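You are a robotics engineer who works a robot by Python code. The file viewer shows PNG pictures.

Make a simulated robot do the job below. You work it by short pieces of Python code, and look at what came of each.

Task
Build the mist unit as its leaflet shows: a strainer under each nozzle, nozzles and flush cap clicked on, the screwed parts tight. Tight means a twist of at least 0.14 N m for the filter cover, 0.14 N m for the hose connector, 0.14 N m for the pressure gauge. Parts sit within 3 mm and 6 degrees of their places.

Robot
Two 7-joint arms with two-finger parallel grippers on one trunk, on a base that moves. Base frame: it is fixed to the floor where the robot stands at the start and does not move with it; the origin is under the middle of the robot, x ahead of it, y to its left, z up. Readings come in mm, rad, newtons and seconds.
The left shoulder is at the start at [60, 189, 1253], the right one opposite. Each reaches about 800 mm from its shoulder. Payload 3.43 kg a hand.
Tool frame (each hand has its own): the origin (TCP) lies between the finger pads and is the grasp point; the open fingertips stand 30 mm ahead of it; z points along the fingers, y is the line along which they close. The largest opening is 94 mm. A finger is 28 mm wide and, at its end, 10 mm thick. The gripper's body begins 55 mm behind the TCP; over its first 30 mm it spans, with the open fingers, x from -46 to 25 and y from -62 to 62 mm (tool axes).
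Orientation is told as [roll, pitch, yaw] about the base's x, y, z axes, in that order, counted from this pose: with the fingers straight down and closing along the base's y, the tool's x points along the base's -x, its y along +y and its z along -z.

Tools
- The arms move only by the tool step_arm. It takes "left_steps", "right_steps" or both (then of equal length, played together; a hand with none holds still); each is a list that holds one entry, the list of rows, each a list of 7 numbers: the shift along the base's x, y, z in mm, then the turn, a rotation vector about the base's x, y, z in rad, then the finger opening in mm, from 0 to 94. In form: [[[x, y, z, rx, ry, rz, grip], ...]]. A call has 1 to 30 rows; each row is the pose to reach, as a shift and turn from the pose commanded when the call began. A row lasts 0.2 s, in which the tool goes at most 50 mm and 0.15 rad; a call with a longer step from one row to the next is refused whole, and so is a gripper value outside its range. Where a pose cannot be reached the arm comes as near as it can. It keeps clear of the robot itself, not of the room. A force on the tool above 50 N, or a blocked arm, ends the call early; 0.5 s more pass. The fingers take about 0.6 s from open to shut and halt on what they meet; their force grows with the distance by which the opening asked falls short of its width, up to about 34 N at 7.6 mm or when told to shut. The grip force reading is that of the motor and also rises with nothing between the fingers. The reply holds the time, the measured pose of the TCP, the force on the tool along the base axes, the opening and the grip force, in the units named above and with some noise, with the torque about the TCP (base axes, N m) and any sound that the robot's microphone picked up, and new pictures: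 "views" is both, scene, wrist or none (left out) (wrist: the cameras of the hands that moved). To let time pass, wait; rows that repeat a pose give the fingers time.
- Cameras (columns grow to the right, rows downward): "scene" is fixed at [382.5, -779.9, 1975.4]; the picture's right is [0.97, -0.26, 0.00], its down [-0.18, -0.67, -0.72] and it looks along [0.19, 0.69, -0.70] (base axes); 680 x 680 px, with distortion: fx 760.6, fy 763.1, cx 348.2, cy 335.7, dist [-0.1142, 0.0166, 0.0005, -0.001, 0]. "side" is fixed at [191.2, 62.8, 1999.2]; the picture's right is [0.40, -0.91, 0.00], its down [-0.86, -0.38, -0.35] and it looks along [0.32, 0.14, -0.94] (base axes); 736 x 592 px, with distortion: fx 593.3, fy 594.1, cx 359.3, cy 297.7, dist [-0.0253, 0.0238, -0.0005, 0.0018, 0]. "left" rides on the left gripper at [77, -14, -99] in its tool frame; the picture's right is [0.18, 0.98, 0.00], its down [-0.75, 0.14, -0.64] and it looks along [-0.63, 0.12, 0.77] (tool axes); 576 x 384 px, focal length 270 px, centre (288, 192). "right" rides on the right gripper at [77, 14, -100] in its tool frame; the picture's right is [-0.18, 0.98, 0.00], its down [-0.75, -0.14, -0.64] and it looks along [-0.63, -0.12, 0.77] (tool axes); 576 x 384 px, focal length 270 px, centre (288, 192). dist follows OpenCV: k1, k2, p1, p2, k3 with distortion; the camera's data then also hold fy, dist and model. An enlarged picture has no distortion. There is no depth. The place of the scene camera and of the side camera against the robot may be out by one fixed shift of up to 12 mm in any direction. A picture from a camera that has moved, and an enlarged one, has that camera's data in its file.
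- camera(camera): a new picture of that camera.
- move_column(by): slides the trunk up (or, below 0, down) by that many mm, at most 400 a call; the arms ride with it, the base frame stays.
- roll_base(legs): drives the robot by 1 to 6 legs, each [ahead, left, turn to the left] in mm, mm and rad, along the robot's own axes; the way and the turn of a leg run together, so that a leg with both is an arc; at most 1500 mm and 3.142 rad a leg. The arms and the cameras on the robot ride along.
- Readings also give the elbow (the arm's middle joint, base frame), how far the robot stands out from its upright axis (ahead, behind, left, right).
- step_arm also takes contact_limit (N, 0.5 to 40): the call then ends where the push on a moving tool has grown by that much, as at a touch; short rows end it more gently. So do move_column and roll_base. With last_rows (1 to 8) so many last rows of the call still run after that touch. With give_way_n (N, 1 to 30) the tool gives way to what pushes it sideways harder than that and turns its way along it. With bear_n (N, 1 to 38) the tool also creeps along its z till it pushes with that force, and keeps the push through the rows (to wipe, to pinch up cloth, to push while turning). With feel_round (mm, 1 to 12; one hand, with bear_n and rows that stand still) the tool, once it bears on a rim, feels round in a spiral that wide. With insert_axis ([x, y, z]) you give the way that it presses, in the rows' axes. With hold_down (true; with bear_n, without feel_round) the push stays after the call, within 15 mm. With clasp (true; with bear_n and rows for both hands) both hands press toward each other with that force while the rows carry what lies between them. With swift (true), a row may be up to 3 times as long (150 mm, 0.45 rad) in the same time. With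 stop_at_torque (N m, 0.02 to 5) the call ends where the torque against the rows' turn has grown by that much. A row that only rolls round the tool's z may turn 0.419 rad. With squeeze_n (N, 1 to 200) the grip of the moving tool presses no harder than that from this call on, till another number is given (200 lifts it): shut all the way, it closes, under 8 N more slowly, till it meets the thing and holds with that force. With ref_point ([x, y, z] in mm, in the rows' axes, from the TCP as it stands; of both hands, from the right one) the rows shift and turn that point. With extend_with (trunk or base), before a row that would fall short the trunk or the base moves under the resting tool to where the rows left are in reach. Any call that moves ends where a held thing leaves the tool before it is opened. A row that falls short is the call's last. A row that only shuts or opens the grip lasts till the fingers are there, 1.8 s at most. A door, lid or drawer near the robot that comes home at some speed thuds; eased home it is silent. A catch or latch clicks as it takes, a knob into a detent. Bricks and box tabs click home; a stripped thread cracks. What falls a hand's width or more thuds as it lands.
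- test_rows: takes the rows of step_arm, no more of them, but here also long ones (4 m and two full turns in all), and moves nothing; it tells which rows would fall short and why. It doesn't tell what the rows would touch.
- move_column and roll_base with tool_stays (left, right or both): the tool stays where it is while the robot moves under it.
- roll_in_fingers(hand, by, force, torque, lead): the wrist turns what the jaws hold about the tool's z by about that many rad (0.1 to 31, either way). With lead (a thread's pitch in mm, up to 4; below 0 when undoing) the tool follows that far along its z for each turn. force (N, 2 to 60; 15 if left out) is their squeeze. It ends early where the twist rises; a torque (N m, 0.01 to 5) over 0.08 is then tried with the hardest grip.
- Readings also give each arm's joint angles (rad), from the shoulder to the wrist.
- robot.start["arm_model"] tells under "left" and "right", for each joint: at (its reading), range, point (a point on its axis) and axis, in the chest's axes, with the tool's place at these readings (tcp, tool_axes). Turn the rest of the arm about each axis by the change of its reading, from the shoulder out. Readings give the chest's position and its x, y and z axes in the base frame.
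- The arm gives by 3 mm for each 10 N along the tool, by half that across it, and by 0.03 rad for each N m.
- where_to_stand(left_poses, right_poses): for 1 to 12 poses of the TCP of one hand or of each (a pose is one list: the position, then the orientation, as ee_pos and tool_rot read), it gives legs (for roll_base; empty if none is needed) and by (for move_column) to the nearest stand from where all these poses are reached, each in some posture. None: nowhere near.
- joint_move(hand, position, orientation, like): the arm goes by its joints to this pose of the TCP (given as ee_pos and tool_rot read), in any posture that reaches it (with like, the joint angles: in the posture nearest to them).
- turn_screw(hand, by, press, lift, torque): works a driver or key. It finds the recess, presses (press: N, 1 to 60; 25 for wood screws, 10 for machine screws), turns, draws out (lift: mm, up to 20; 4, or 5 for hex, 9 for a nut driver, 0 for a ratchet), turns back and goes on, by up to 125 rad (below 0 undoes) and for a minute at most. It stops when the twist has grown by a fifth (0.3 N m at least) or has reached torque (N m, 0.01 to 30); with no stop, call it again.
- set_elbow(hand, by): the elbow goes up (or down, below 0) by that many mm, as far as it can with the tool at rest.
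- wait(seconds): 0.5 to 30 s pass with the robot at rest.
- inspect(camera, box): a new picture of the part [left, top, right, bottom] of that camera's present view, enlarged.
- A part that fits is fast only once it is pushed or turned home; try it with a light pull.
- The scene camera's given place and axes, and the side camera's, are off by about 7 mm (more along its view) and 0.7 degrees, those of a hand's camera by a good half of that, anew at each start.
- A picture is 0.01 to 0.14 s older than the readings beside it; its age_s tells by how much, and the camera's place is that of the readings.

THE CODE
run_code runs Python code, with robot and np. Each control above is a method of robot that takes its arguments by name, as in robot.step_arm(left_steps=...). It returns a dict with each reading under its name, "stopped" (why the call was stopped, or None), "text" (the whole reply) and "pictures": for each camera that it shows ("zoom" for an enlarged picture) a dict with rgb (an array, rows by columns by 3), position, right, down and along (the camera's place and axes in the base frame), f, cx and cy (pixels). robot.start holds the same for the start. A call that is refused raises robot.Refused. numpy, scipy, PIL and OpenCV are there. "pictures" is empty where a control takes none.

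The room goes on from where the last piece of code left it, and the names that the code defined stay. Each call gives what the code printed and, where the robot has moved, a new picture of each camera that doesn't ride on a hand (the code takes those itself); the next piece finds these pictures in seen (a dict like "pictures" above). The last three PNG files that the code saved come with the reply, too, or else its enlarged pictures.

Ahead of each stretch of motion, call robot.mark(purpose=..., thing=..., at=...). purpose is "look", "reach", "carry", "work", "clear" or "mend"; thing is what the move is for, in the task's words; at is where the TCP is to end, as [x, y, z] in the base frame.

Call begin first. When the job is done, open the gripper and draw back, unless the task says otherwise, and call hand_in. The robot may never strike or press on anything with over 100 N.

Request:
begin()

```text
The code runs in /workdir/runs/start0.
time_s: 0.0
left_ee_pos: [237.3, 499.3, 1083.8]
left_tool_rot: [-0.002, 0.0, 0.001]
left_contact_force: [0.0, 1.0, -0.1]
left_torque: [-0.03, 0.01, 0.05]
left_gripper_width: 93.8
left_grasp_force: 0.0
left_joint angles: [1.051, 0.304, 0.438, 1.822, 0.0, 0.579, -1.051]
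left_elbow: [150.1, 348.2, 1499.0]
right_ee_pos: [320.1, -139.4, 1135.8]
right_tool_rot: [-0.003, 0.001, 0.001]
right_contact_force: [-0.6, -0.8, 0.1]
right_torque: [-0.01, 0.0, 0.0]
right_gripper_width: 93.9
right_grasp_force: 0.1
right_joint angles: [-0.183, 0.035, 0.298, 2.244, 0.0, 0.564, 0.183]
right_elbow: [149.4, -170.0, 1550.1]
trunk travel left (down, up): [-825.0, 165.0]
robot x, y, heading: [-0.3, -1.5, -0.002]
stands out: [369.0, 230.0, 562.0, 264.0]
chest position: [1.1, 2.6, 1252.9]
chest axes: [[1.0, 0.0, -0.0007], [0.0, 1.0, -0.001], [0.0007, 0.001, 1.0]]
at 0 s; pictures: scene, side
```

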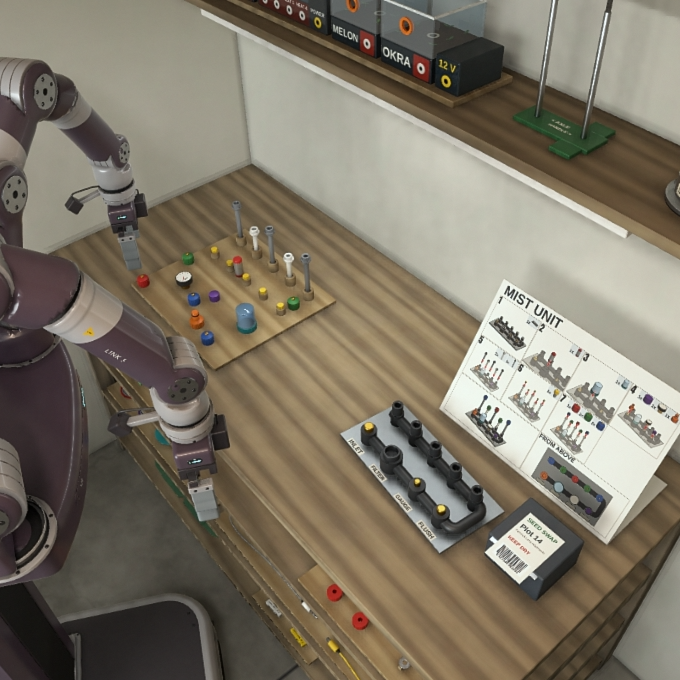

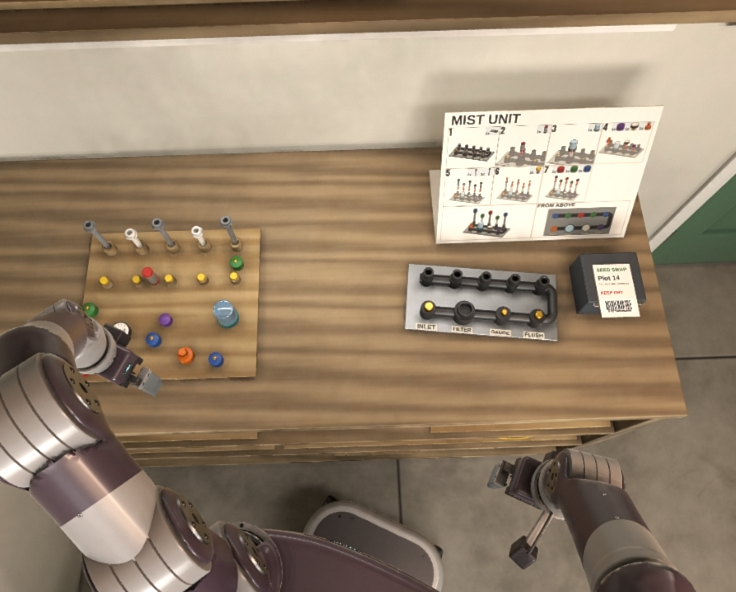

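```python
from PIL import Image
import json
def save(p,name):
    Image.fromarray(np.asarray(p['rgb']).astype('uint8')).save(name)
r=robot.inspect(camera='side',box=[430,100,670,250]); 
print(r['text']); 
z=r['pictures']['zoom']; print({k:(v if k!='rgb' else v.shape) for k,v in z.items()})
save(z,'a.png')
r=robot.inspect(camera='scene',box=[440,275,680,545]); save(r['pictures']['zoom'],'b.png')
r=robot.inspect(camera='side',box=[70,205,270,385]); save(r['pictures']['zoom'],'c.png')
print(robot.start.keys())
print(robot.start['arm_model'])
for k,p in robot.start['pictures'].items(): print(k,{k:(v if k!='rgb' else v.shape) for k,v in p.items()})
```

```text
3.06 times; it has an f, cx and cy of its own
{'position': array([ 191.2,   62.8, 1999.2]), 'right': array([ 0.4046, -0.9145,  0.    ]), 'down': array([-0.8552, -0.3784, -0.3543]), 'along': array([ 0.324 ,  0.1433, -0.9351]), 'f': 1812.9, 'cx': -216.0, 'cy': 669.7, 'age_s': 0.046, 'rgb': (589, 736, 3)}
dict_keys(['stopped', 'text', 'time_s', 'left_ee_pos', 'left_tool_rot', 'left_contact_force', 'left_torque', 'left_gripper_width', 'left_grasp_force', 'left_joint angles', 'left_elbow', 'right_ee_pos', 'right_tool_rot', 'right_contact_force', 'right_torque', 'right_gripper_width', 'right_grasp_force', 'right_joint angles', 'right_elbow', 'trunk travel left (down, up)', 'robot x, y, heading', 'stands out', 'chest position', 'chest axes', 'pictures', 'arm_model'])
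{'left': {'at': [1.04999, 0.30369, 0.43755, 1.82125, 0.0, 0.5791, -1.05016], 'range': [[-2.25147, 2.25147], [-0.31416, 2.70526], [-0.45379, 1.65806], [0.03491, 2.56563], [-2.86234, 2.86234], [-2.00713, 0.95993], [-3.00197, 3.00197]], 'point': [[59.2, 187.7, -99.4], [59.2, 187.6, 0.6], [82.7, 228.6, 152.2], [148.7, 343.7, 246.0], [186.7, 410.0, 192.7], [236.9, 497.5, 38.8], [236.9, 497.5, -31.2]], 'axis': [[-0.0007, -0.001, 1.0], [-0.8674, 0.4975, -0.0001], [-0.8674, 0.4975, -0.0001], [-0.8674, 0.4975, -0.0001], [-0.2728, -0.4756, 0.8363], [-0.8674, 0.4975, -0.0001], [-0.0006, -0.0009, 1.0]], 'slides': [False, False, False, False, False, False, False], 'tcp': [237.0, 497.6, -166.2], 'tool_axes': [[-1.0, 0.0001, -0.0006], [0.0, 1.0, 0.0009], [0.0006, 0.0009, -1.0]]}, 'right': {'at': [-0.18378, 0.03456, 0.29828, 2.24484, -0.00017, 0.56392, 0.18378], 'range': [[-2.25147, 2.25147], [-0.31416, 2.70526], [-0.45379, 1.65806], [0.03491, 2.56563], [-2.86234, 2.86234], [-2.00713, 0.95993], [-3.00197, 3.00197]], 'point': [[59.2, -190.0, -99.8], [59.2, -190.1, 0.2], [64.5, -189.3, 158.9], [147.6, -173.9, 297.7], [221.9, -160.1, 243.1], [318.7, -141.9, 87.8], [318.7, -141.9, 17.8]], 'axis': [[0.0007, 0.001, -1.0], [-0.1828, 0.9832, 0.0009], [-0.1828, 0.9832, 0.0009], [-0.1828, 0.9832, 0.0009], [0.526, 0.0985, -0.8447], [-0.1829, 0.9831, 0.0008], [0.0007, 0.001, -1.0]], 'slides': [False, False, False, False, False, False, False], 'tcp': [318.8, -141.7, -117.2], 'tool_axes': [[-1.0, 0.0, -0.0007], [0.0, 1.0, 0.001], [0.0007, 0.001, -1.0]]}}
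scene {'position': array([ 382.5, -779.9, 1975.4]), 'right': array([ 0.9651, -0.2618,  0.    ]), 'down': array([-0.1823, -0.6719, -0.7178]), 'along': array([ 0.188 ,  0.6928, -0.6962]), 'f': 760.6, 'cx': 348.2, 'cy': 335.7, 'fy': 763.1, 'dist': array([-0.1142,  0.0166,  0.0005, -0.001 ,  0.    ]), 'model': 'radial', 'age_s': 0.047, 'rgb': (680, 680, 3)}
right {'position': array([ 242.5, -123.4, 1233.2]), 'right': array([ 0.1837,  0.983 , -0.0014]), 'down': array([ 0.7544, -0.14  ,  0.6413]), 'along': array([ 0.6303, -0.1188, -0.7673]), 'f': 269.8, 'cx': 288.0, 'cy': 192.0, 'age_s': 0.053, 'rgb': (384, 576, 3)}
left {'position': array([ 162.2,  485.9, 1183.8]), 'right': array([-0.1849,  0.9827, -0.0023]), 'down': array([0.7534, 0.1432, 0.6418]), 'along': array([ 0.6311,  0.1169, -0.7669]), 'f': 269.8, 'cx': 288.0, 'cy': 192.0, 'age_s': 0.025, 'rgb': (384, 576, 3)}
side {'position': array([ 191.2,   62.8, 1999.2]), 'right': array([ 0.4046, -0.9145,  0.    ]), 'down': array([-0.8552, -0.3784, -0.3543]), 'along': array([ 0.324 ,  0.1433, -0.9351]), 'f': 593.3, 'cx': 359.3, 'cy': 297.7, 'fy': 594.1, 'dist': array([-0.0253,  0.0238, -0.0005,  0.0018,  0.    ]), 'model': 'radial', 'age_s': 0.046, 'rgb': (592, 736, 3)}
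at 0 s; pictures: a.png, b.png, c.png
```

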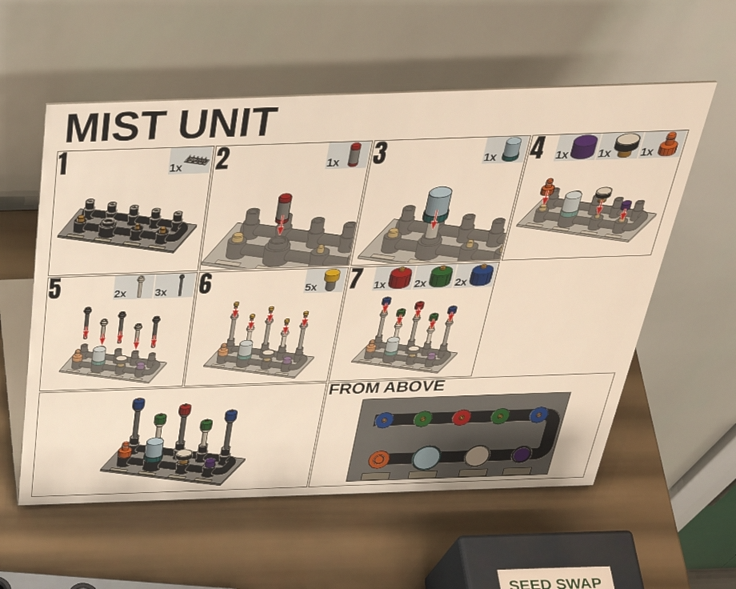

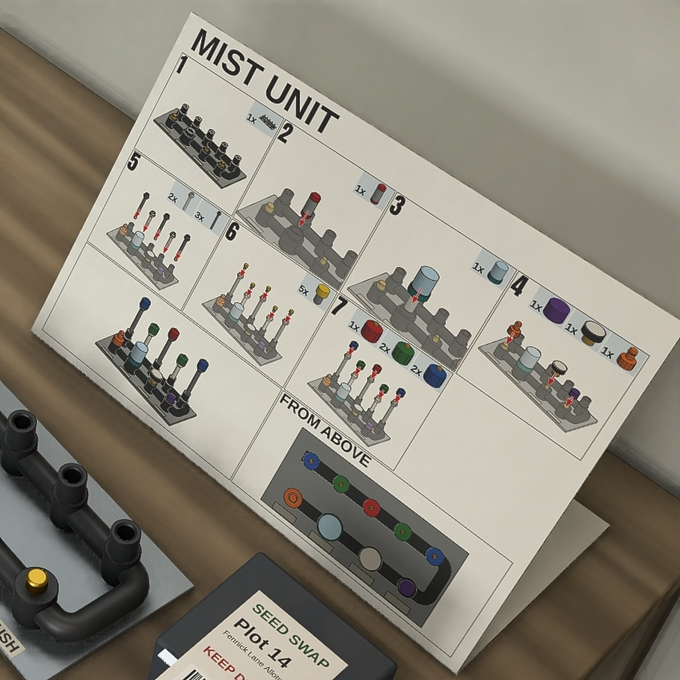

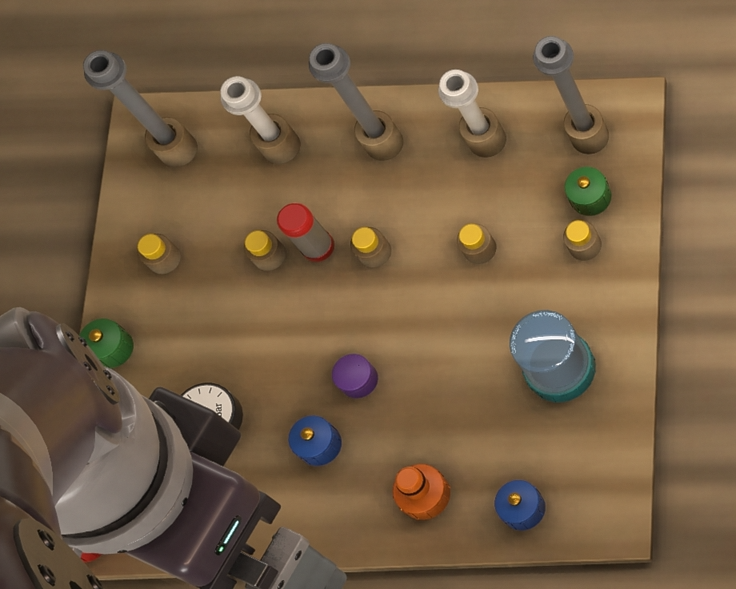

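```python
def insp(cam,box,name=None):
    r=robot.inspect(camera=cam,box=box); z=r['pictures']['zoom']
    if name: save(z,name)
    return z
insp('side',[440,125,550,210],'a.png')
insp('side',[545,115,655,200],'b.png')
insp('side',[440,170,560,245],'c.png')
```

```text
at 0 s; pictures: a.png, b.png, c.png
```

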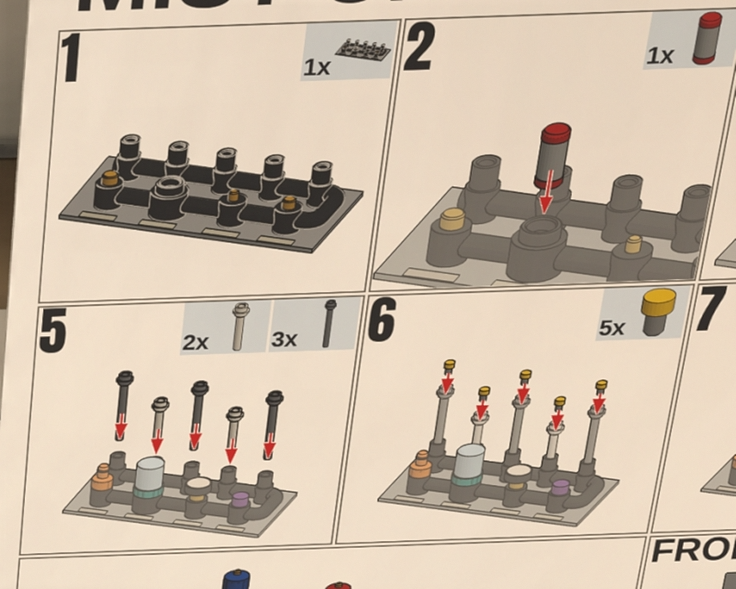

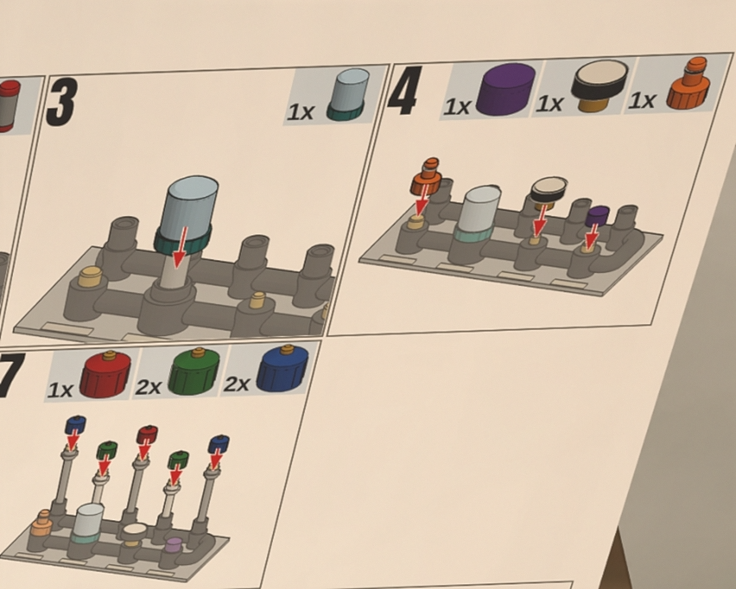

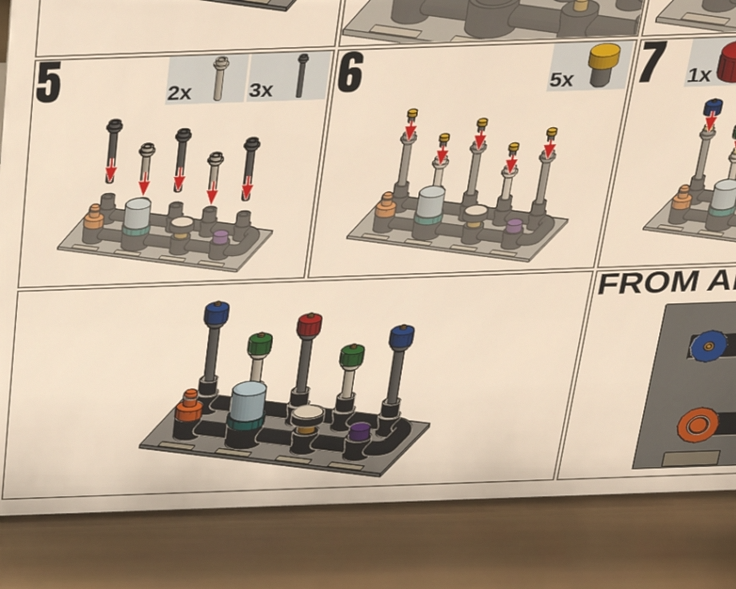

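```python
insp('side',[400,250,570,350],'a.png')
insp('scene',[335,385,510,560],'b.png')
insp('scene',[125,185,345,375],'c.png')
```

```text
at 0 s; pictures: a.png, b.png, c.png
```

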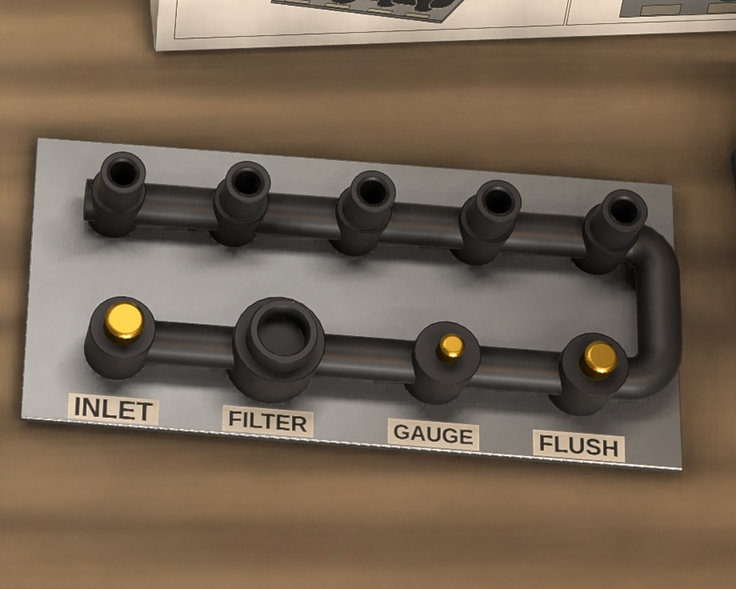

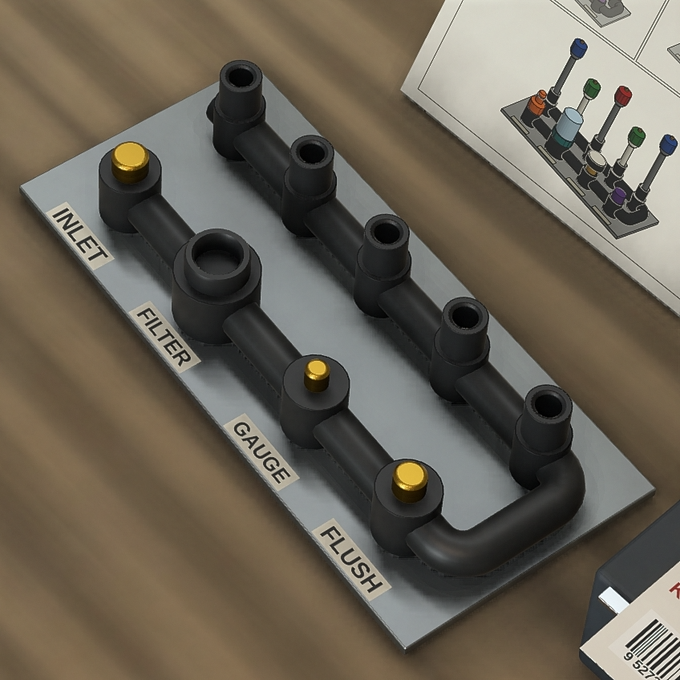

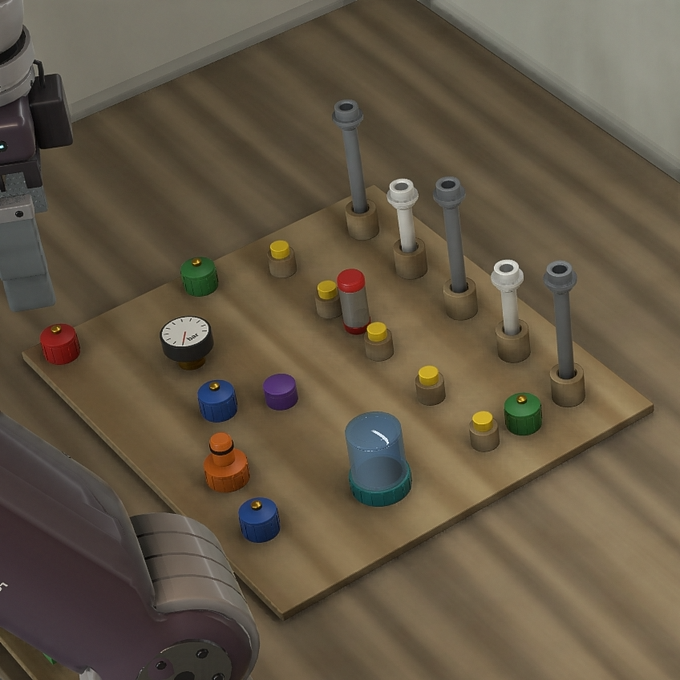

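```python
pl=robot.camera(camera='left')['pictures']['left']; save(pl,'a.png')
pr=robot.camera(camera='right')['pictures']['right']; save(pr,'b.png')
insp('side',[530,200,630,245],'c.png')
```

```text
at 0 s; pictures: a.png, b.png, c.png
```

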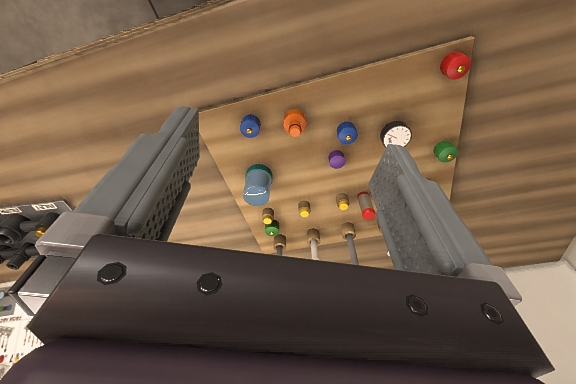

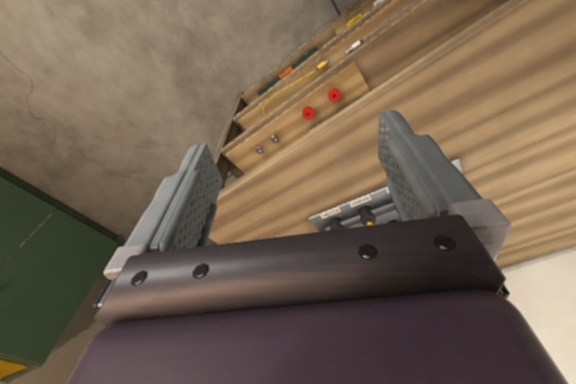

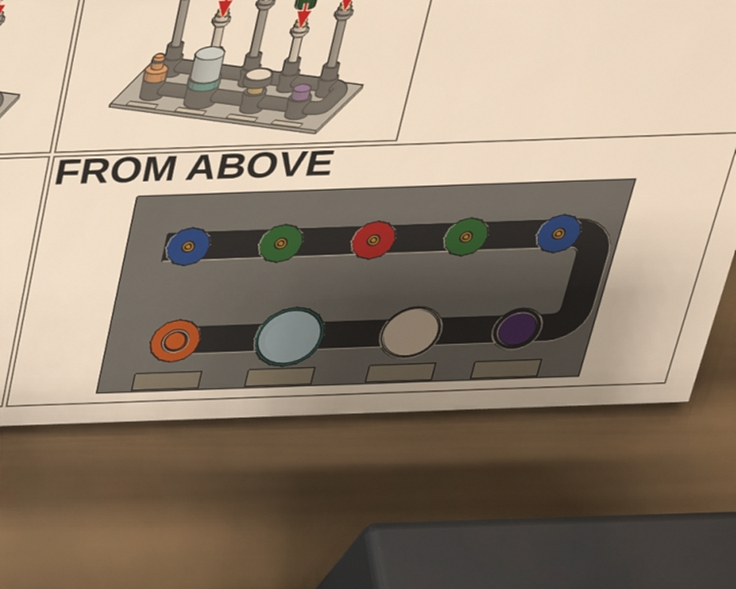

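```python
import cv2
def ray(p,u,v):
    if 'dist' in p:
        K=np.array([[p['f'],0,p['cx']],[0,p.get('fy',p['f']),p['cy']],[0,0,1]])
        x,y=cv2.undistortPoints(np.array([[[u,v]]],float),K,np.array(p['dist']))[0,0]
    else:
        x=(u-p['cx'])/p['f']; y=(v-p['cy'])/p['f']
    d=p['right']*x+p['down']*y+p['along']
    return np.array(p['position'],float),d/np.linalg.norm(d)
def proj(p,X):
    X=np.asarray(X,float)-p['position']
    x,y,z=X@p['right'],X@p['down'],X@p['along']
    x=x/z;y=y/z
    if 'dist' in p:
        k1,k2,p1,p2,k3=p['dist']; r2=x*x+y*y; s=1+k1*r2+k2*r2*r2
        x,y=x*s+2*p1*x*y+p2*(r2+2*x*x), y*s+p1*(r2+2*y*y)+2*p2*x*y
    return np.array([p['f']*x+p['cx'],p.get('fy',p['f'])*y+p['cy']]).T
def tri(*obs):
    A=np.zeros((3,3));b=np.zeros(3);rs=[]
    for p,u,v in obs:
        o,d=ray(p,u,v);M=np.eye(3)-np.outer(d,d);A+=M;b+=M@o;rs.append((o,d))
    X=np.linalg.solve(A,b)
    e=[np.linalg.norm(np.cross(X-o,d)) for o,d in rs]
    return X,np.array(e)
def onz(p,u,v,z):
    o,d=ray(p,u,v);return o+d*(z-o[2])/d[2]
np.set_printoptions(precision=1,suppress=True,linewidth=150)
sM=insp('side',[400,250,570,350]); cM=insp('scene',[335,385,510,560])
sT=insp('side',[70,205,270,385]); cT=insp('scene',[125,185,345,375])
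M={'s1':((122,172),(240,76)),'s2':((247,181),(311,152)),'s3':((372,190),(386,231)),'s4':((498,200),(465,315)),'s5':((624,209),(548,403)),
'inlet':((125,319),(130,156)),'filter':((283,329),(217,254)),'gauge':((451,345),(317,369)),'flush':((600,356),(409,475)),
'c1':((22,418),(20,188)),'c2':((682,468),(405,649)),'c3':((671,184),(655,490))}
for k,(a,b) in M.items(): print(k,*tri((sM,*a),(cM,*b)))
T={'r1':((103,67),(347,108)),'r2':((239,92),(402,187)),'r3':((328,60),(449,186)),'r4':((457,85),(507,269)),'r5':((552,52),(560,270)),
'y1':((151,245),(280,247)),'y2':((258,242),(327,288)),'y3':((365,238),(377,329)),'y4':((471,235),(428,373)),'y5':((578,231),(482,419)),
'cart':((295,218),(351,278)),'g1':((96,335),(197,262)),'g2':((584,182),(522,399)),'b1':((307,433),(214,386)),'b2':((514,499),(257,505)),
'purple':((353,373),(280,386)),'hose':((409,479),(221,441)),'cover':((543,341),(374,433)),'t1':((665,78),(654,407)),'t2':((651,560),(283,614)),'t3':((113,93),(374,185))}
for k,(a,b) in T.items(): print(k,*tri((sT,*a),(cT,*b)))
```

```text
s1 [720.  132.7 837.8] [12.1 12.1]
s2 [738.8  74.4 840.1] [11.5 11.5]
s3 [757.5  16.5 842.7] [11.1 11.1]
s4 [776.  -41.6 845. ] [10.9 10.9]
s5 [794.7 -99.1 847.4] [10.4 10.4]
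inlet [652.2 103.4 829.9] [12.7 12.7]
filter [675.9  31.3 833.7] [11.7 11.7]
gauge [700.6 -45.7 834.9] [11.8 11.8]
flush [ 722.2 -112.9  837.8] [10.9 10.9]
c1 [601.2 132.8 784.9] [14. 14.]
c2 [ 701.3 -173.5  797. ] [11.2 11.2]
c3 [ 845.2 -124.6  793.4] [10.2 10.2]
r1 [513.3 831.9 882.5] [17.4 17.4]
r2 [543.8 763.1 845.8] [17. 17.]
r3 [574.  697.2 887.6] [16.1 16.1]
r4 [604.4 629.5 850.7] [15.7 15.7]
r5 [634.3 563.8 893.7] [14.7 14.7]
y1 [438.9 793.4 783.6] [18.6 18.6]
y2 [469.1 726.4 785.7] [17.7 17.7]
y3 [499.8 659.  789.6] [17.2 17.2]
y4 [529.5 593.  791.9] [16.4 16.4]
y5 [559.9 526.6 794.6] [15.5 15.5]
cart [487.5 697.3 814.4] [17.3 17.3]
g1 [368.9 790.5 784.7] [19.3 19.3]
g2 [593.8 540.  795.1] [15.7 15.7]
b1 [364.8 621.3 793. ] [18.2 18.2]
b2 [379.5 474.1 798.6] [17.9 17.9]
purple [414.7 620.2 782. ] [18.2 18.2]
hose [362.5 538.2 809.4] [18.1 18.1]
cover [474.3 499.1 824.9] [16.3 16.3]
t1 [698.4 537.3 765. ] [14.8 14.8]
t2 [382.6 380.5 777.9] [18. 18.]
t3 [534.7 903.8 750.2] [17.8 17.8]
at 0 s; pictures: 015_zoom.png, 016_zoom.png, 017_zoom.png
```

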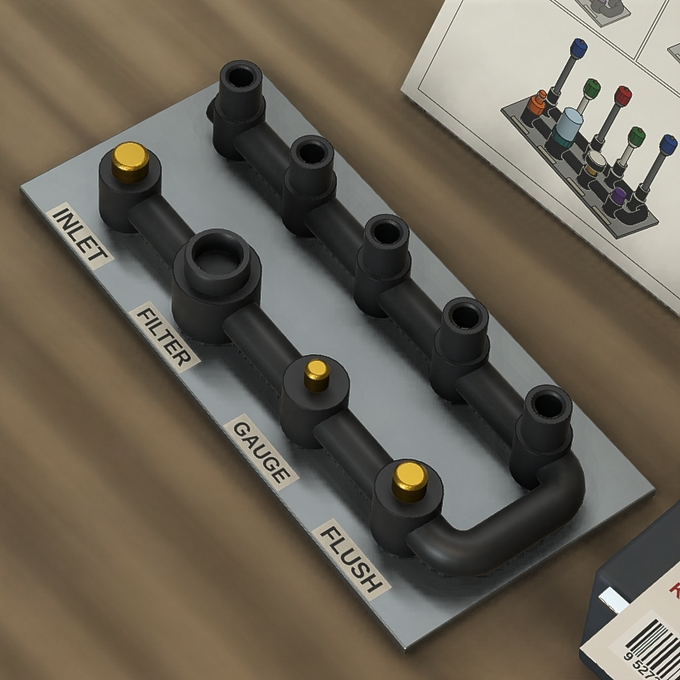

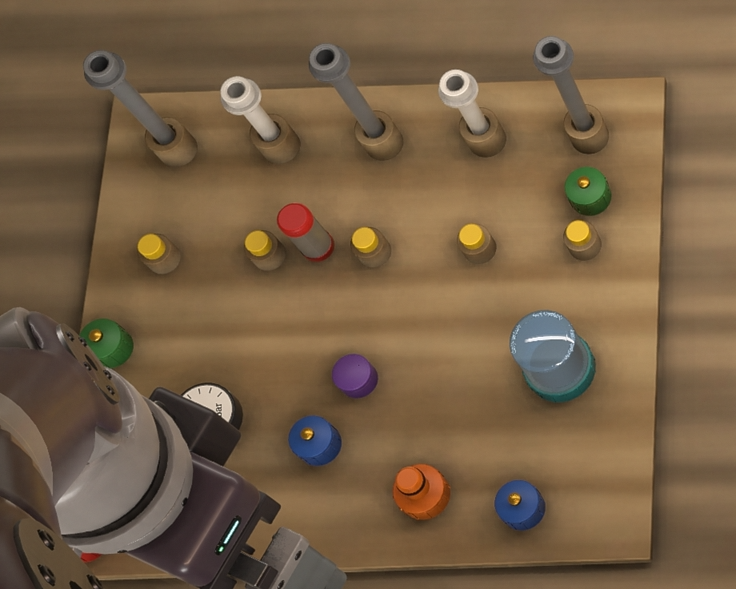

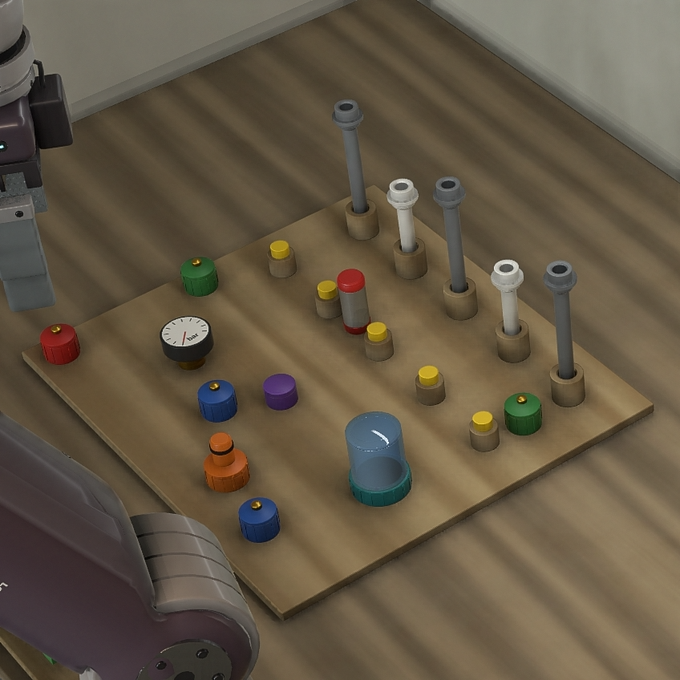

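```python
from scipy.spatial.transform import Rotation as Rot
R0=np.array([[-1,0,0],[0,1,0],[0,0,-1.]])
def Rtool(rpy): return Rot.from_euler('xyz',rpy).as_matrix()@R0
S=robot.start
def finger_pts(st,h):
    P=np.array(st[h+'_ee_pos']);R=Rtool(st[h+'_tool_rot']);w=st[h+'_gripper_width']/2
    out={}
    for sy in(-1,1):
        for sx in(-1,1):
            for t,nm in((0,'i'),(10,'o')):
                out[(sx,sy,nm)]=P+R@np.array([14*sx,sy*(w+t),30])
    return out
def overlay(p,pts,name,col=(0,255,0)):
    im=np.ascontiguousarray(np.asarray(p['rgb']).astype('uint8')).copy()
    for X in pts:
        u,v=proj(p,X); cv2.circle(im,(int(round(u)),int(round(v))),2,col,-1)
    Image.fromarray(im).save(name)
zs={}
zs['cL']=insp('scene',[90,200,190,300]); zs['cR']=insp('scene',[155,445,255,545])
zs['sL']=insp('side',[90,335,200,423]); zs['sR']=insp('side',[470,435,580,523])
def ov(p,pts,col=(0,255,0)):
    im=np.ascontiguousarray(np.asarray(p['rgb']).astype('uint8')).copy()
    for X in pts:
        u,v=proj(p,X); cv2.circle(im,(int(round(u)),int(round(v))),2,col,-1)
    return im
Image.fromarray(np.hstack([ov(zs['cL'],finger_pts(S,'left').values()),ov(zs['cR'],finger_pts(S,'right').values())])).save('a.png')
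Image.fromarray(np.hstack([ov(zs['sL'],finger_pts(S,'left').values()),ov(zs['sR'],finger_pts(S,'right').values())])).save('b.png')
zs['lL']=insp('left',[150,70,450,270])
Image.fromarray(ov(zs['lL'],finger_pts(S,'left').values())).save('c.png')
for k,h in(('cL','left'),('cR','right'),('sL','left'),('sR','right'),('lL','left')):
    print(k,{kk:tuple(np.round(proj(zs[k],X)).astype(int).tolist()) for kk,X in finger_pts(S,h).items()})
```

```text
cL {(-1, -1, 'i'): (197, 425), (-1, -1, 'o'): (199, 445), (1, -1, 'i'): (100, 441), (1, -1, 'o'): (101, 461), (-1, 1, 'i'): (182, 241), (-1, 1, 'o'): (180, 222), (1, 1, 'i'): (88, 255), (1, 1, 'o'): (87, 236)}
cR {(-1, -1, 'i'): (288, 447), (-1, -1, 'o'): (294, 489), (1, -1, 'i'): (147, 479), (1, -1, 'o'): (152, 522), (-1, 1, 'i'): (234, 81), (-1, 1, 'o'): (228, 44), (1, 1, 'i'): (101, 109), (1, 1, 'o'): (96, 72)}
sL {(-1, -1, 'i'): (436, 310), (-1, -1, 'o'): (471, 327), (1, -1, 'i'): (377, 414), (1, -1, 'o'): (412, 431), (-1, 1, 'i'): (110, 160), (-1, 1, 'o'): (75, 145), (1, 1, 'i'): (48, 261), (1, 1, 'o'): (14, 245)}
sR {(-1, -1, 'i'): (596, 432), (-1, -1, 'o'): (641, 452), (1, -1, 'i'): (557, 559), (1, -1, 'o'): (603, 580), (-1, 1, 'i'): (181, 248), (-1, 1, 'o'): (138, 229), (1, 1, 'i'): (139, 372), (1, 1, 'o'): (95, 352)}
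lL {(-1, -1, 'i'): (97, 163), (-1, -1, 'o'): (62, 157), (1, -1, 'i'): (95, 72), (1, -1, 'o'): (55, 65), (-1, 1, 'i'): (402, 209), (-1, 1, 'o'): (432, 214), (1, 1, 'i'): (437, 131), (1, 1, 'o'): (470, 137)}
at 0 s; pictures: a.png, b.png, c.png
```

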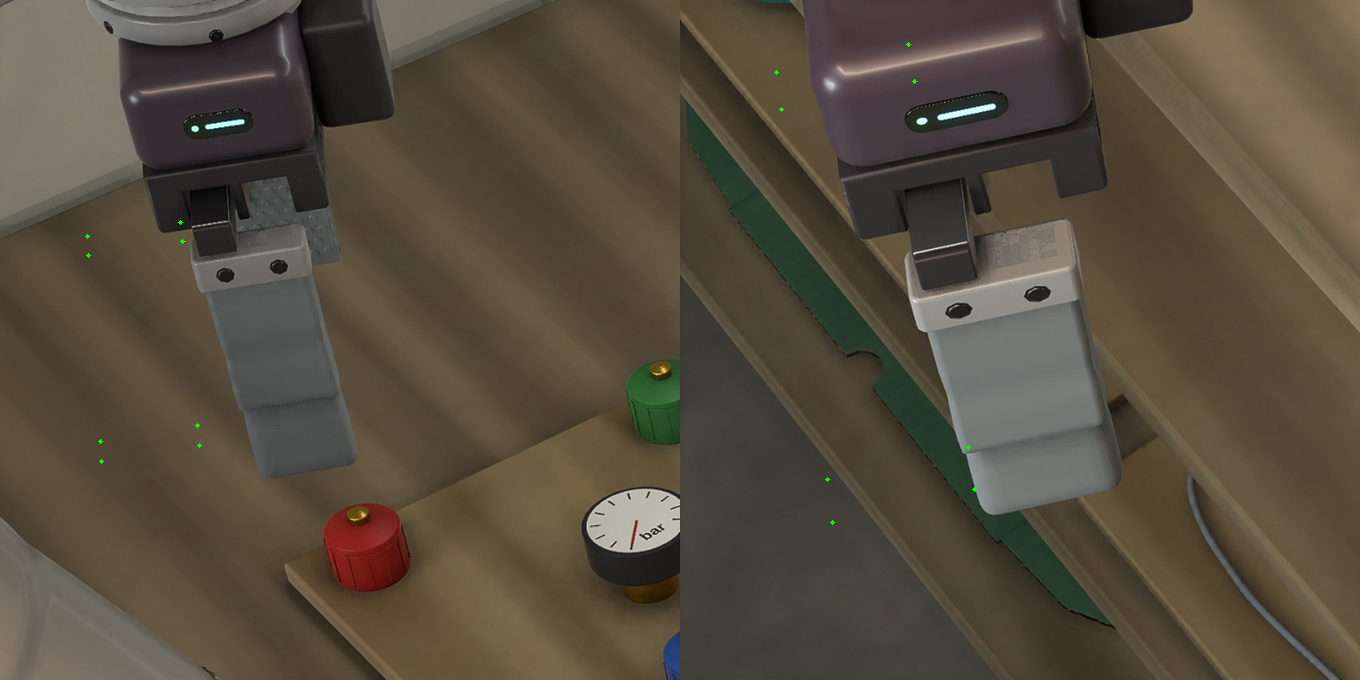

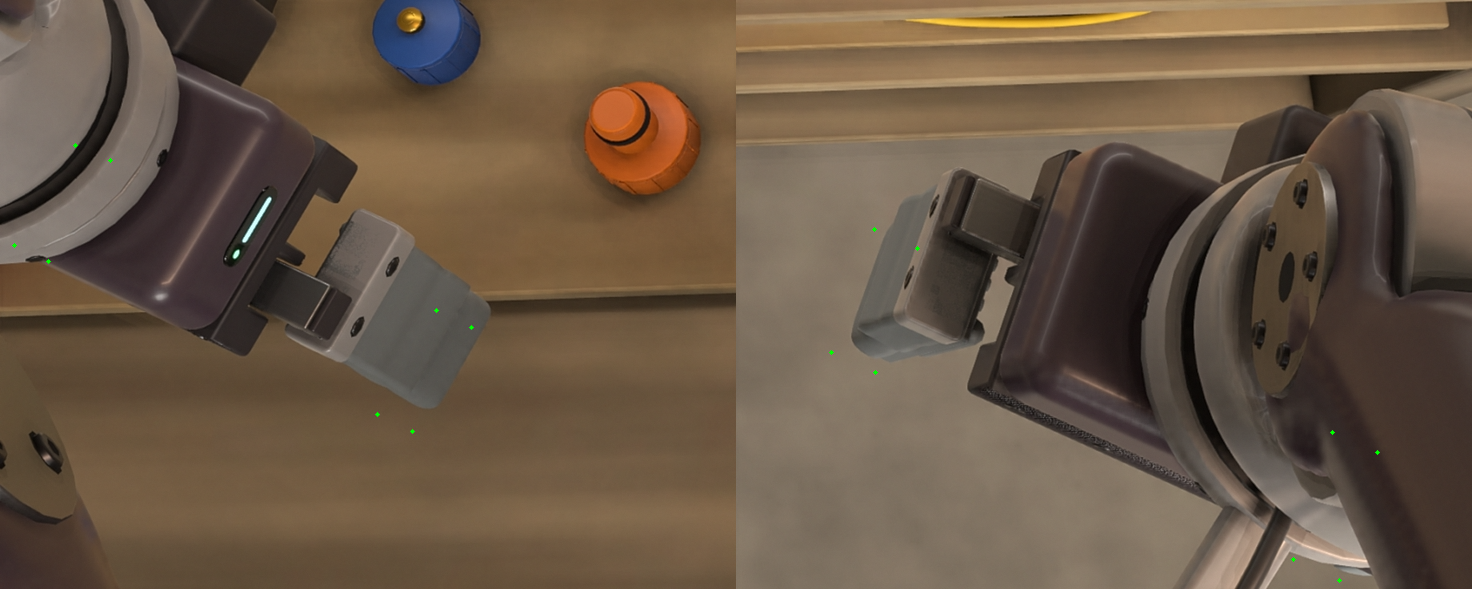

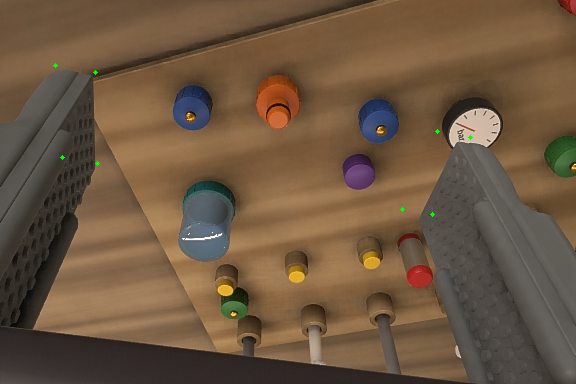

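```python
np.set_printoptions(precision=4,suppress=True,linewidth=170)
for i in range(4):
    r=robot.camera(camera='left'); p=r['pictures']['left']
    print([k for k in r.keys()] if i==0 else '', p['position'],p['right'],p['along'],p['f'],p['age_s'])
print(r['text'])
for i in range(3):
    z=insp('left',[150,70,450,270]); print(z['position'],z['right'],z['along'],z['f'],z['cx'],z['cy'])
print(pl['position'],pl['right'],pl['along'])
print([m for m in dir(robot) if not m.startswith('_')])
```

```text
['stopped', 'text', 'taken', 'pictures'] [ 162.2  485.9 1183.8] [-0.1849  0.9827 -0.0023] [ 0.6311  0.1169 -0.7669] 269.8 0.025
 [ 162.2  485.9 1183.8] [-0.1849  0.9827 -0.0023] [ 0.6311  0.1169 -0.7669] 269.8 0.025
 [ 162.2  485.9 1183.8] [-0.1849  0.9827 -0.0023] [ 0.6311  0.1169 -0.7669] 269.8 0.025
 [ 162.2  485.9 1183.8] [-0.1849  0.9827 -0.0023] [ 0.6311  0.1169 -0.7669] 269.8 0.025
taken
[ 162.2  485.9 1183.8] [-0.1849  0.9827 -0.0023] [ 0.6311  0.1169 -0.7669] 518.1 265.0 234.2
[ 162.2  485.9 1183.8] [-0.1849  0.9827 -0.0023] [ 0.6311  0.1169 -0.7669] 518.1 265.0 234.2
[ 162.2  485.9 1183.8] [-0.1849  0.9827 -0.0023] [ 0.6311  0.1169 -0.7669] 518.1 265.0 234.2
[ 162.2  485.9 1183.8] [-0.1849  0.9827 -0.0023] [ 0.6311  0.1169 -0.7669]
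['Refused', 'start']
at 0 s; pictures: 027_zoom.png, 028_zoom.png, 029_zoom.png
```

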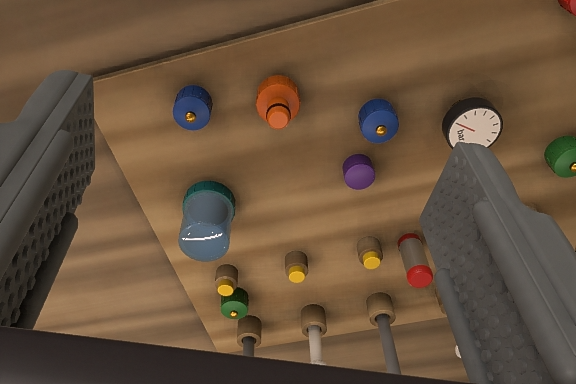

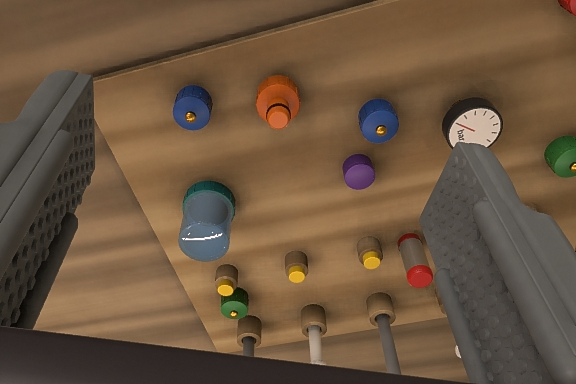

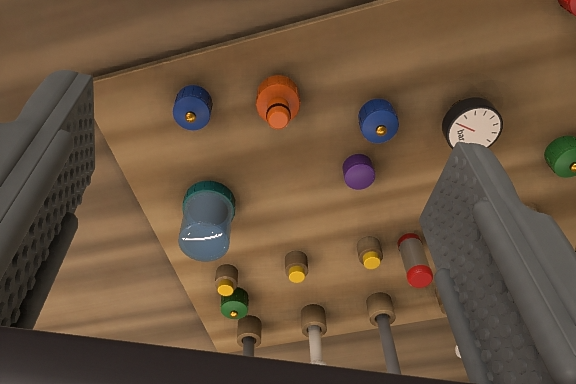

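```python
from scipy.optimize import least_squares
np.set_printoptions(precision=1,suppress=True,linewidth=170)
CAL={c:np.zeros(6) for c in('scene','side','left','right')}
def fix(p,cam,c=None):
    c=CAL[cam] if c is None else c
    q=dict(p); A=np.array([p['right'],p['down'],p['along']],float).T
    U,_,Vt=np.linalg.svd(A);A=U@Vt
    q['position']=np.array(p['position'],float)+A@c[:3]
    A2=A@Rot.from_rotvec(c[3:]).as_matrix()
    q['right'],q['down'],q['along']=A2.T
    return q
OBS=[]  # (pic,cam,name,u,v,sigma_mm)
for k,(a,b) in M.items(): OBS+= [(sM,'side',k,*a,0.6),(cM,'scene',k,*b,0.6)]
for k,(a,b) in T.items(): OBS+= [(sT,'side',k,*a,0.6),(cT,'scene',k,*b,0.6)]
lL=zs['lL']
for k,a in {'b2':(190.5,117),'hose':(278,117),'b1':(381,131),'purple':(359,174),'cover':(204,239),'y5':(225,289),'y4':(296.5,275),'y3':(372.5,261),'cart':(419,277),'g2':(233.5,314)}.items():
    OBS.append((lL,'left',k,*a,0.8))
OBS+=[(cT,'scene','red',57,329,.6),(pl,'left','red',460.5,69.5,1.2),(pl,'left','g1',451,156.5,1.2),(cT,'scene','gaugetop',185,331,.6),(lL,'left','gaugetop',475,129,1),
 (cT,'scene','t4',23,353,.8),(pl,'left','t4',474,37,1.5)]
KN={}
fl=finger_pts(S,'left');fr=finger_pts(S,'right')
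def known(p,cam,X,u,v,s):
    n='k%d'%len(KN);KN[n]=np.array(X);OBS.append((p,cam,n,u,v,s))
known(zs['cL'],'scene',fl[(1,-1,'o')],261,480,1.5);known(zs['cL'],'scene',fl[(-1,-1,'o')],359,463,1.5);known(zs['cL'],'scene',fl[(-1,1,'i')],341,260,1.5)
known(zs['cR'],'scene',fr[(1,-1,'o')],303,519,1.5);known(zs['cR'],'scene',fr[(-1,-1,'o')],445,487,1.5)
known(zs['sL'],'side',fl[(-1,-1,'o')],493,308,1.5);known(zs['sL'],'side',fl[(1,-1,'o')],433,412,1.5)
known(zs['sR'],'side',fr[(-1,1,'o')],165,199,2.5);known(zs['sR'],'side',fr[(1,1,'o')],117,330,2.5)
for kk,a in {(1,-1,'i'):(95,73),(-1,-1,'i'):(96,170),(1,1,'i'):(455,142),(-1,1,'i'):(421,218)}.items(): known(lL,'left',fl[kk],*a,1.5)
SAMEZ=[['s1','s2','s3','s4','s5'],['c1','c2','c3'],['r1','r3','r5'],['r2','r4'],['y1','y2','y3','y4','y5'],['g1','g2','b1','b2','red'],['t1','t2','t3','t4']]
PTS={}
def BA(verbose=True):
    names=sorted({o[2] for o in OBS}-set(KN)); cams=list(CAL)
    x0=[CAL[c]*np.array([1,1,1,1000,1000,1000]) for c in cams]
    for n in names:
        if n not in PTS: PTS[n]=tri(*[(fix(o[0],o[1]),o[3],o[4]) for o in OBS if o[2]==n])[0]
        x0.append(PTS[n])
    x0=np.concatenate(x0)
    pre=[]
    for p,c,n,u,v,s in OBS:
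        A=np.array([p['right'],p['down'],p['along']],float).T;U,_,Vt=np.linalg.svd(A);A=U@Vt
        o,d=ray(p,u,v);dc=A.T@d;pre.append((A,o,dc/dc[2]))
    def un(x):
        cal={c:x[6*i:6*i+6]/np.array([1,1,1,1000,1000,1000]) for i,c in enumerate(cams)}
        P={n:x[24+3*i:27+3*i] for i,n in enumerate(names)};P.update(KN);return cal,P
    def f(x):
        cal,P=un(x);res=[];RR={c:Rot.from_rotvec(cal[c][3:]).as_matrix() for c in cams}
        for (p,c,n,u,v,s),(A,o,dc) in zip(OBS,pre):
            Xc=RR[c].T@(A.T@(P[n]-o)-cal[c][:3])
            res+=list((Xc[:2]-dc[:2]*Xc[2])/s)
        for g in SAMEZ:
            zz=np.array([P[n][2] for n in g if n in P]);res+=list((zz-zz.mean())/0.3)
        for c in cams:
            sg=np.array([10,10,12,.012,.012,.012]) if c in('scene','side') else np.array([3,3,3,.006,.006,.006])
            res+=list(cal[c]/sg)
        return np.array(res)
    sol=least_squares(f,x0,loss='soft_l1',f_scale=2)
    cal,P=un(sol.x);CAL.update(cal);PTS.update({n:P[n] for n in names})
    rr=f(sol.x)
    if verbose:
        for c in cams: print(c,cal[c][:3],np.degrees(cal[c][3:]).round(2).tolist())
        print('rms',np.sqrt(np.mean(rr**2)))
        for i,o in enumerate(OBS):
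            if np.abs(rr[2*i:2*i+2]).max()>1.5: print('  res',o[1],o[2],rr[2*i:2*i+2]*o[5])
BA()
for n in PTS: print(n,PTS[n])
```

```text
scene [-1.8  1.8 -6.8] [0.21, -1.55, -0.04]
side [4.9 1.1 5.1] [-0.21, -0.62, -0.04]
left [-2.1 -3.2  6.2] [-0.23, -0.09, -0.14]
right [0. 0. 0.] [0.0, -0.0, 0.0]
rms 0.4506162626415481
  res side t2 [-0.1 -1. ]
  res side k7 [-0.3  4.2]
b1 [332.9 601.6 834.5]
b2 [349.  462.  834.4]
c1 [570.8 135.1 807.8]
c2 [ 675.5 -163.2  807.9]
c3 [ 814.9 -114.1  807.8]
cart [450.1 671.6 860.1]
cover [440.7 485.1 861.7]
filter [646.4  36.7 852.4]
flush [ 694.9 -103.8  851.1]
g1 [334.2 760.  834.5]
g2 [555.6 524.6 834.6]
gauge [672.3 -38.2 850.6]
gaugetop [317.2 666.4 839.9]
hose [331.6 523.3 846.3]
inlet [621.6 106.6 851.3]
purple [380.8 601.  823.4]
r1 [472.8 794.  934.1]
r2 [503.2 731.6 894.8]
r3 [533.5 668.7 934.1]
r4 [563.9 606.5 894.7]
r5 [594.3 544.4 934.1]
red [220.1 702.6 834.5]
s1 [687.  135.2 860.8]
s2 [706.7  78.9 860.8]
s3 [726.5  22.9 860.8]
s4 [746.1 -33.6 860.8]
s5 [765.9 -89.6 860.8]
t1 [655.7 521.2 807.3]
t2 [353.3 374.2 807.4]
t3 [491.2 864.  807.3]
t4 [188.5 714.5 807.3]
y1 [401.6 762.2 833.7]
y2 [431.6 699.1 833.7]
y3 [462.4 637.1 833.7]
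y4 [492.3 574.2 833.7]
y5 [523.  511.5 833.8]
at 0 s; pictures: none, as the robot has not moved
```

```python
ps=fix(S['pictures']['side'],'side');pc=fix(S['pictures']['scene'],'scene')
for uv in[(687,414),(400,425),(150,437),(0,160),(430,148),(640,200)]: print('table',uv,onz(ps,*uv,801))
print('corner',tri((ps,687,414),(pc,510,680)))
for uv in[(225,430),(300,505),(400,600),(55,245),(251,163)]: print('table sc',uv,onz(pc,*uv,801))
a=insp('side',[280,430,500,592],'a.png'); b=insp('scene',[0,420,330,680],'b.png'); c=insp('scene',[180,0,680,300],'c.png')
zb_s,zb_c=a,b
```

```text
table (687, 414) [ 635.8 -446.9  801. ]
table (400, 425) [383.4  67.9 801. ]
table (150, 437) [158.  512.5 801. ]
table (0, 160) [ 568.6 1181.7  801. ]
table (430, 148) [1010.3  253.8  801. ]
table (640, 200) [1073.6 -236.1  801. ]
corner (array([ 656.9, -425.2,  854. ]), array([38.5, 38.5]))
table sc (225, 430) [352.5 209.2 801. ]
table sc (300, 505) [462.6  -0.8 801. ]
table sc (400, 600) [ 585.7 -225.9  801. ]
table sc (55, 245) [ -6.7 942.  801. ]
table sc (251, 163) [ 555.7 1196.2  801. ]
at 0 s; pictures: a.png, b.png, c.png
```

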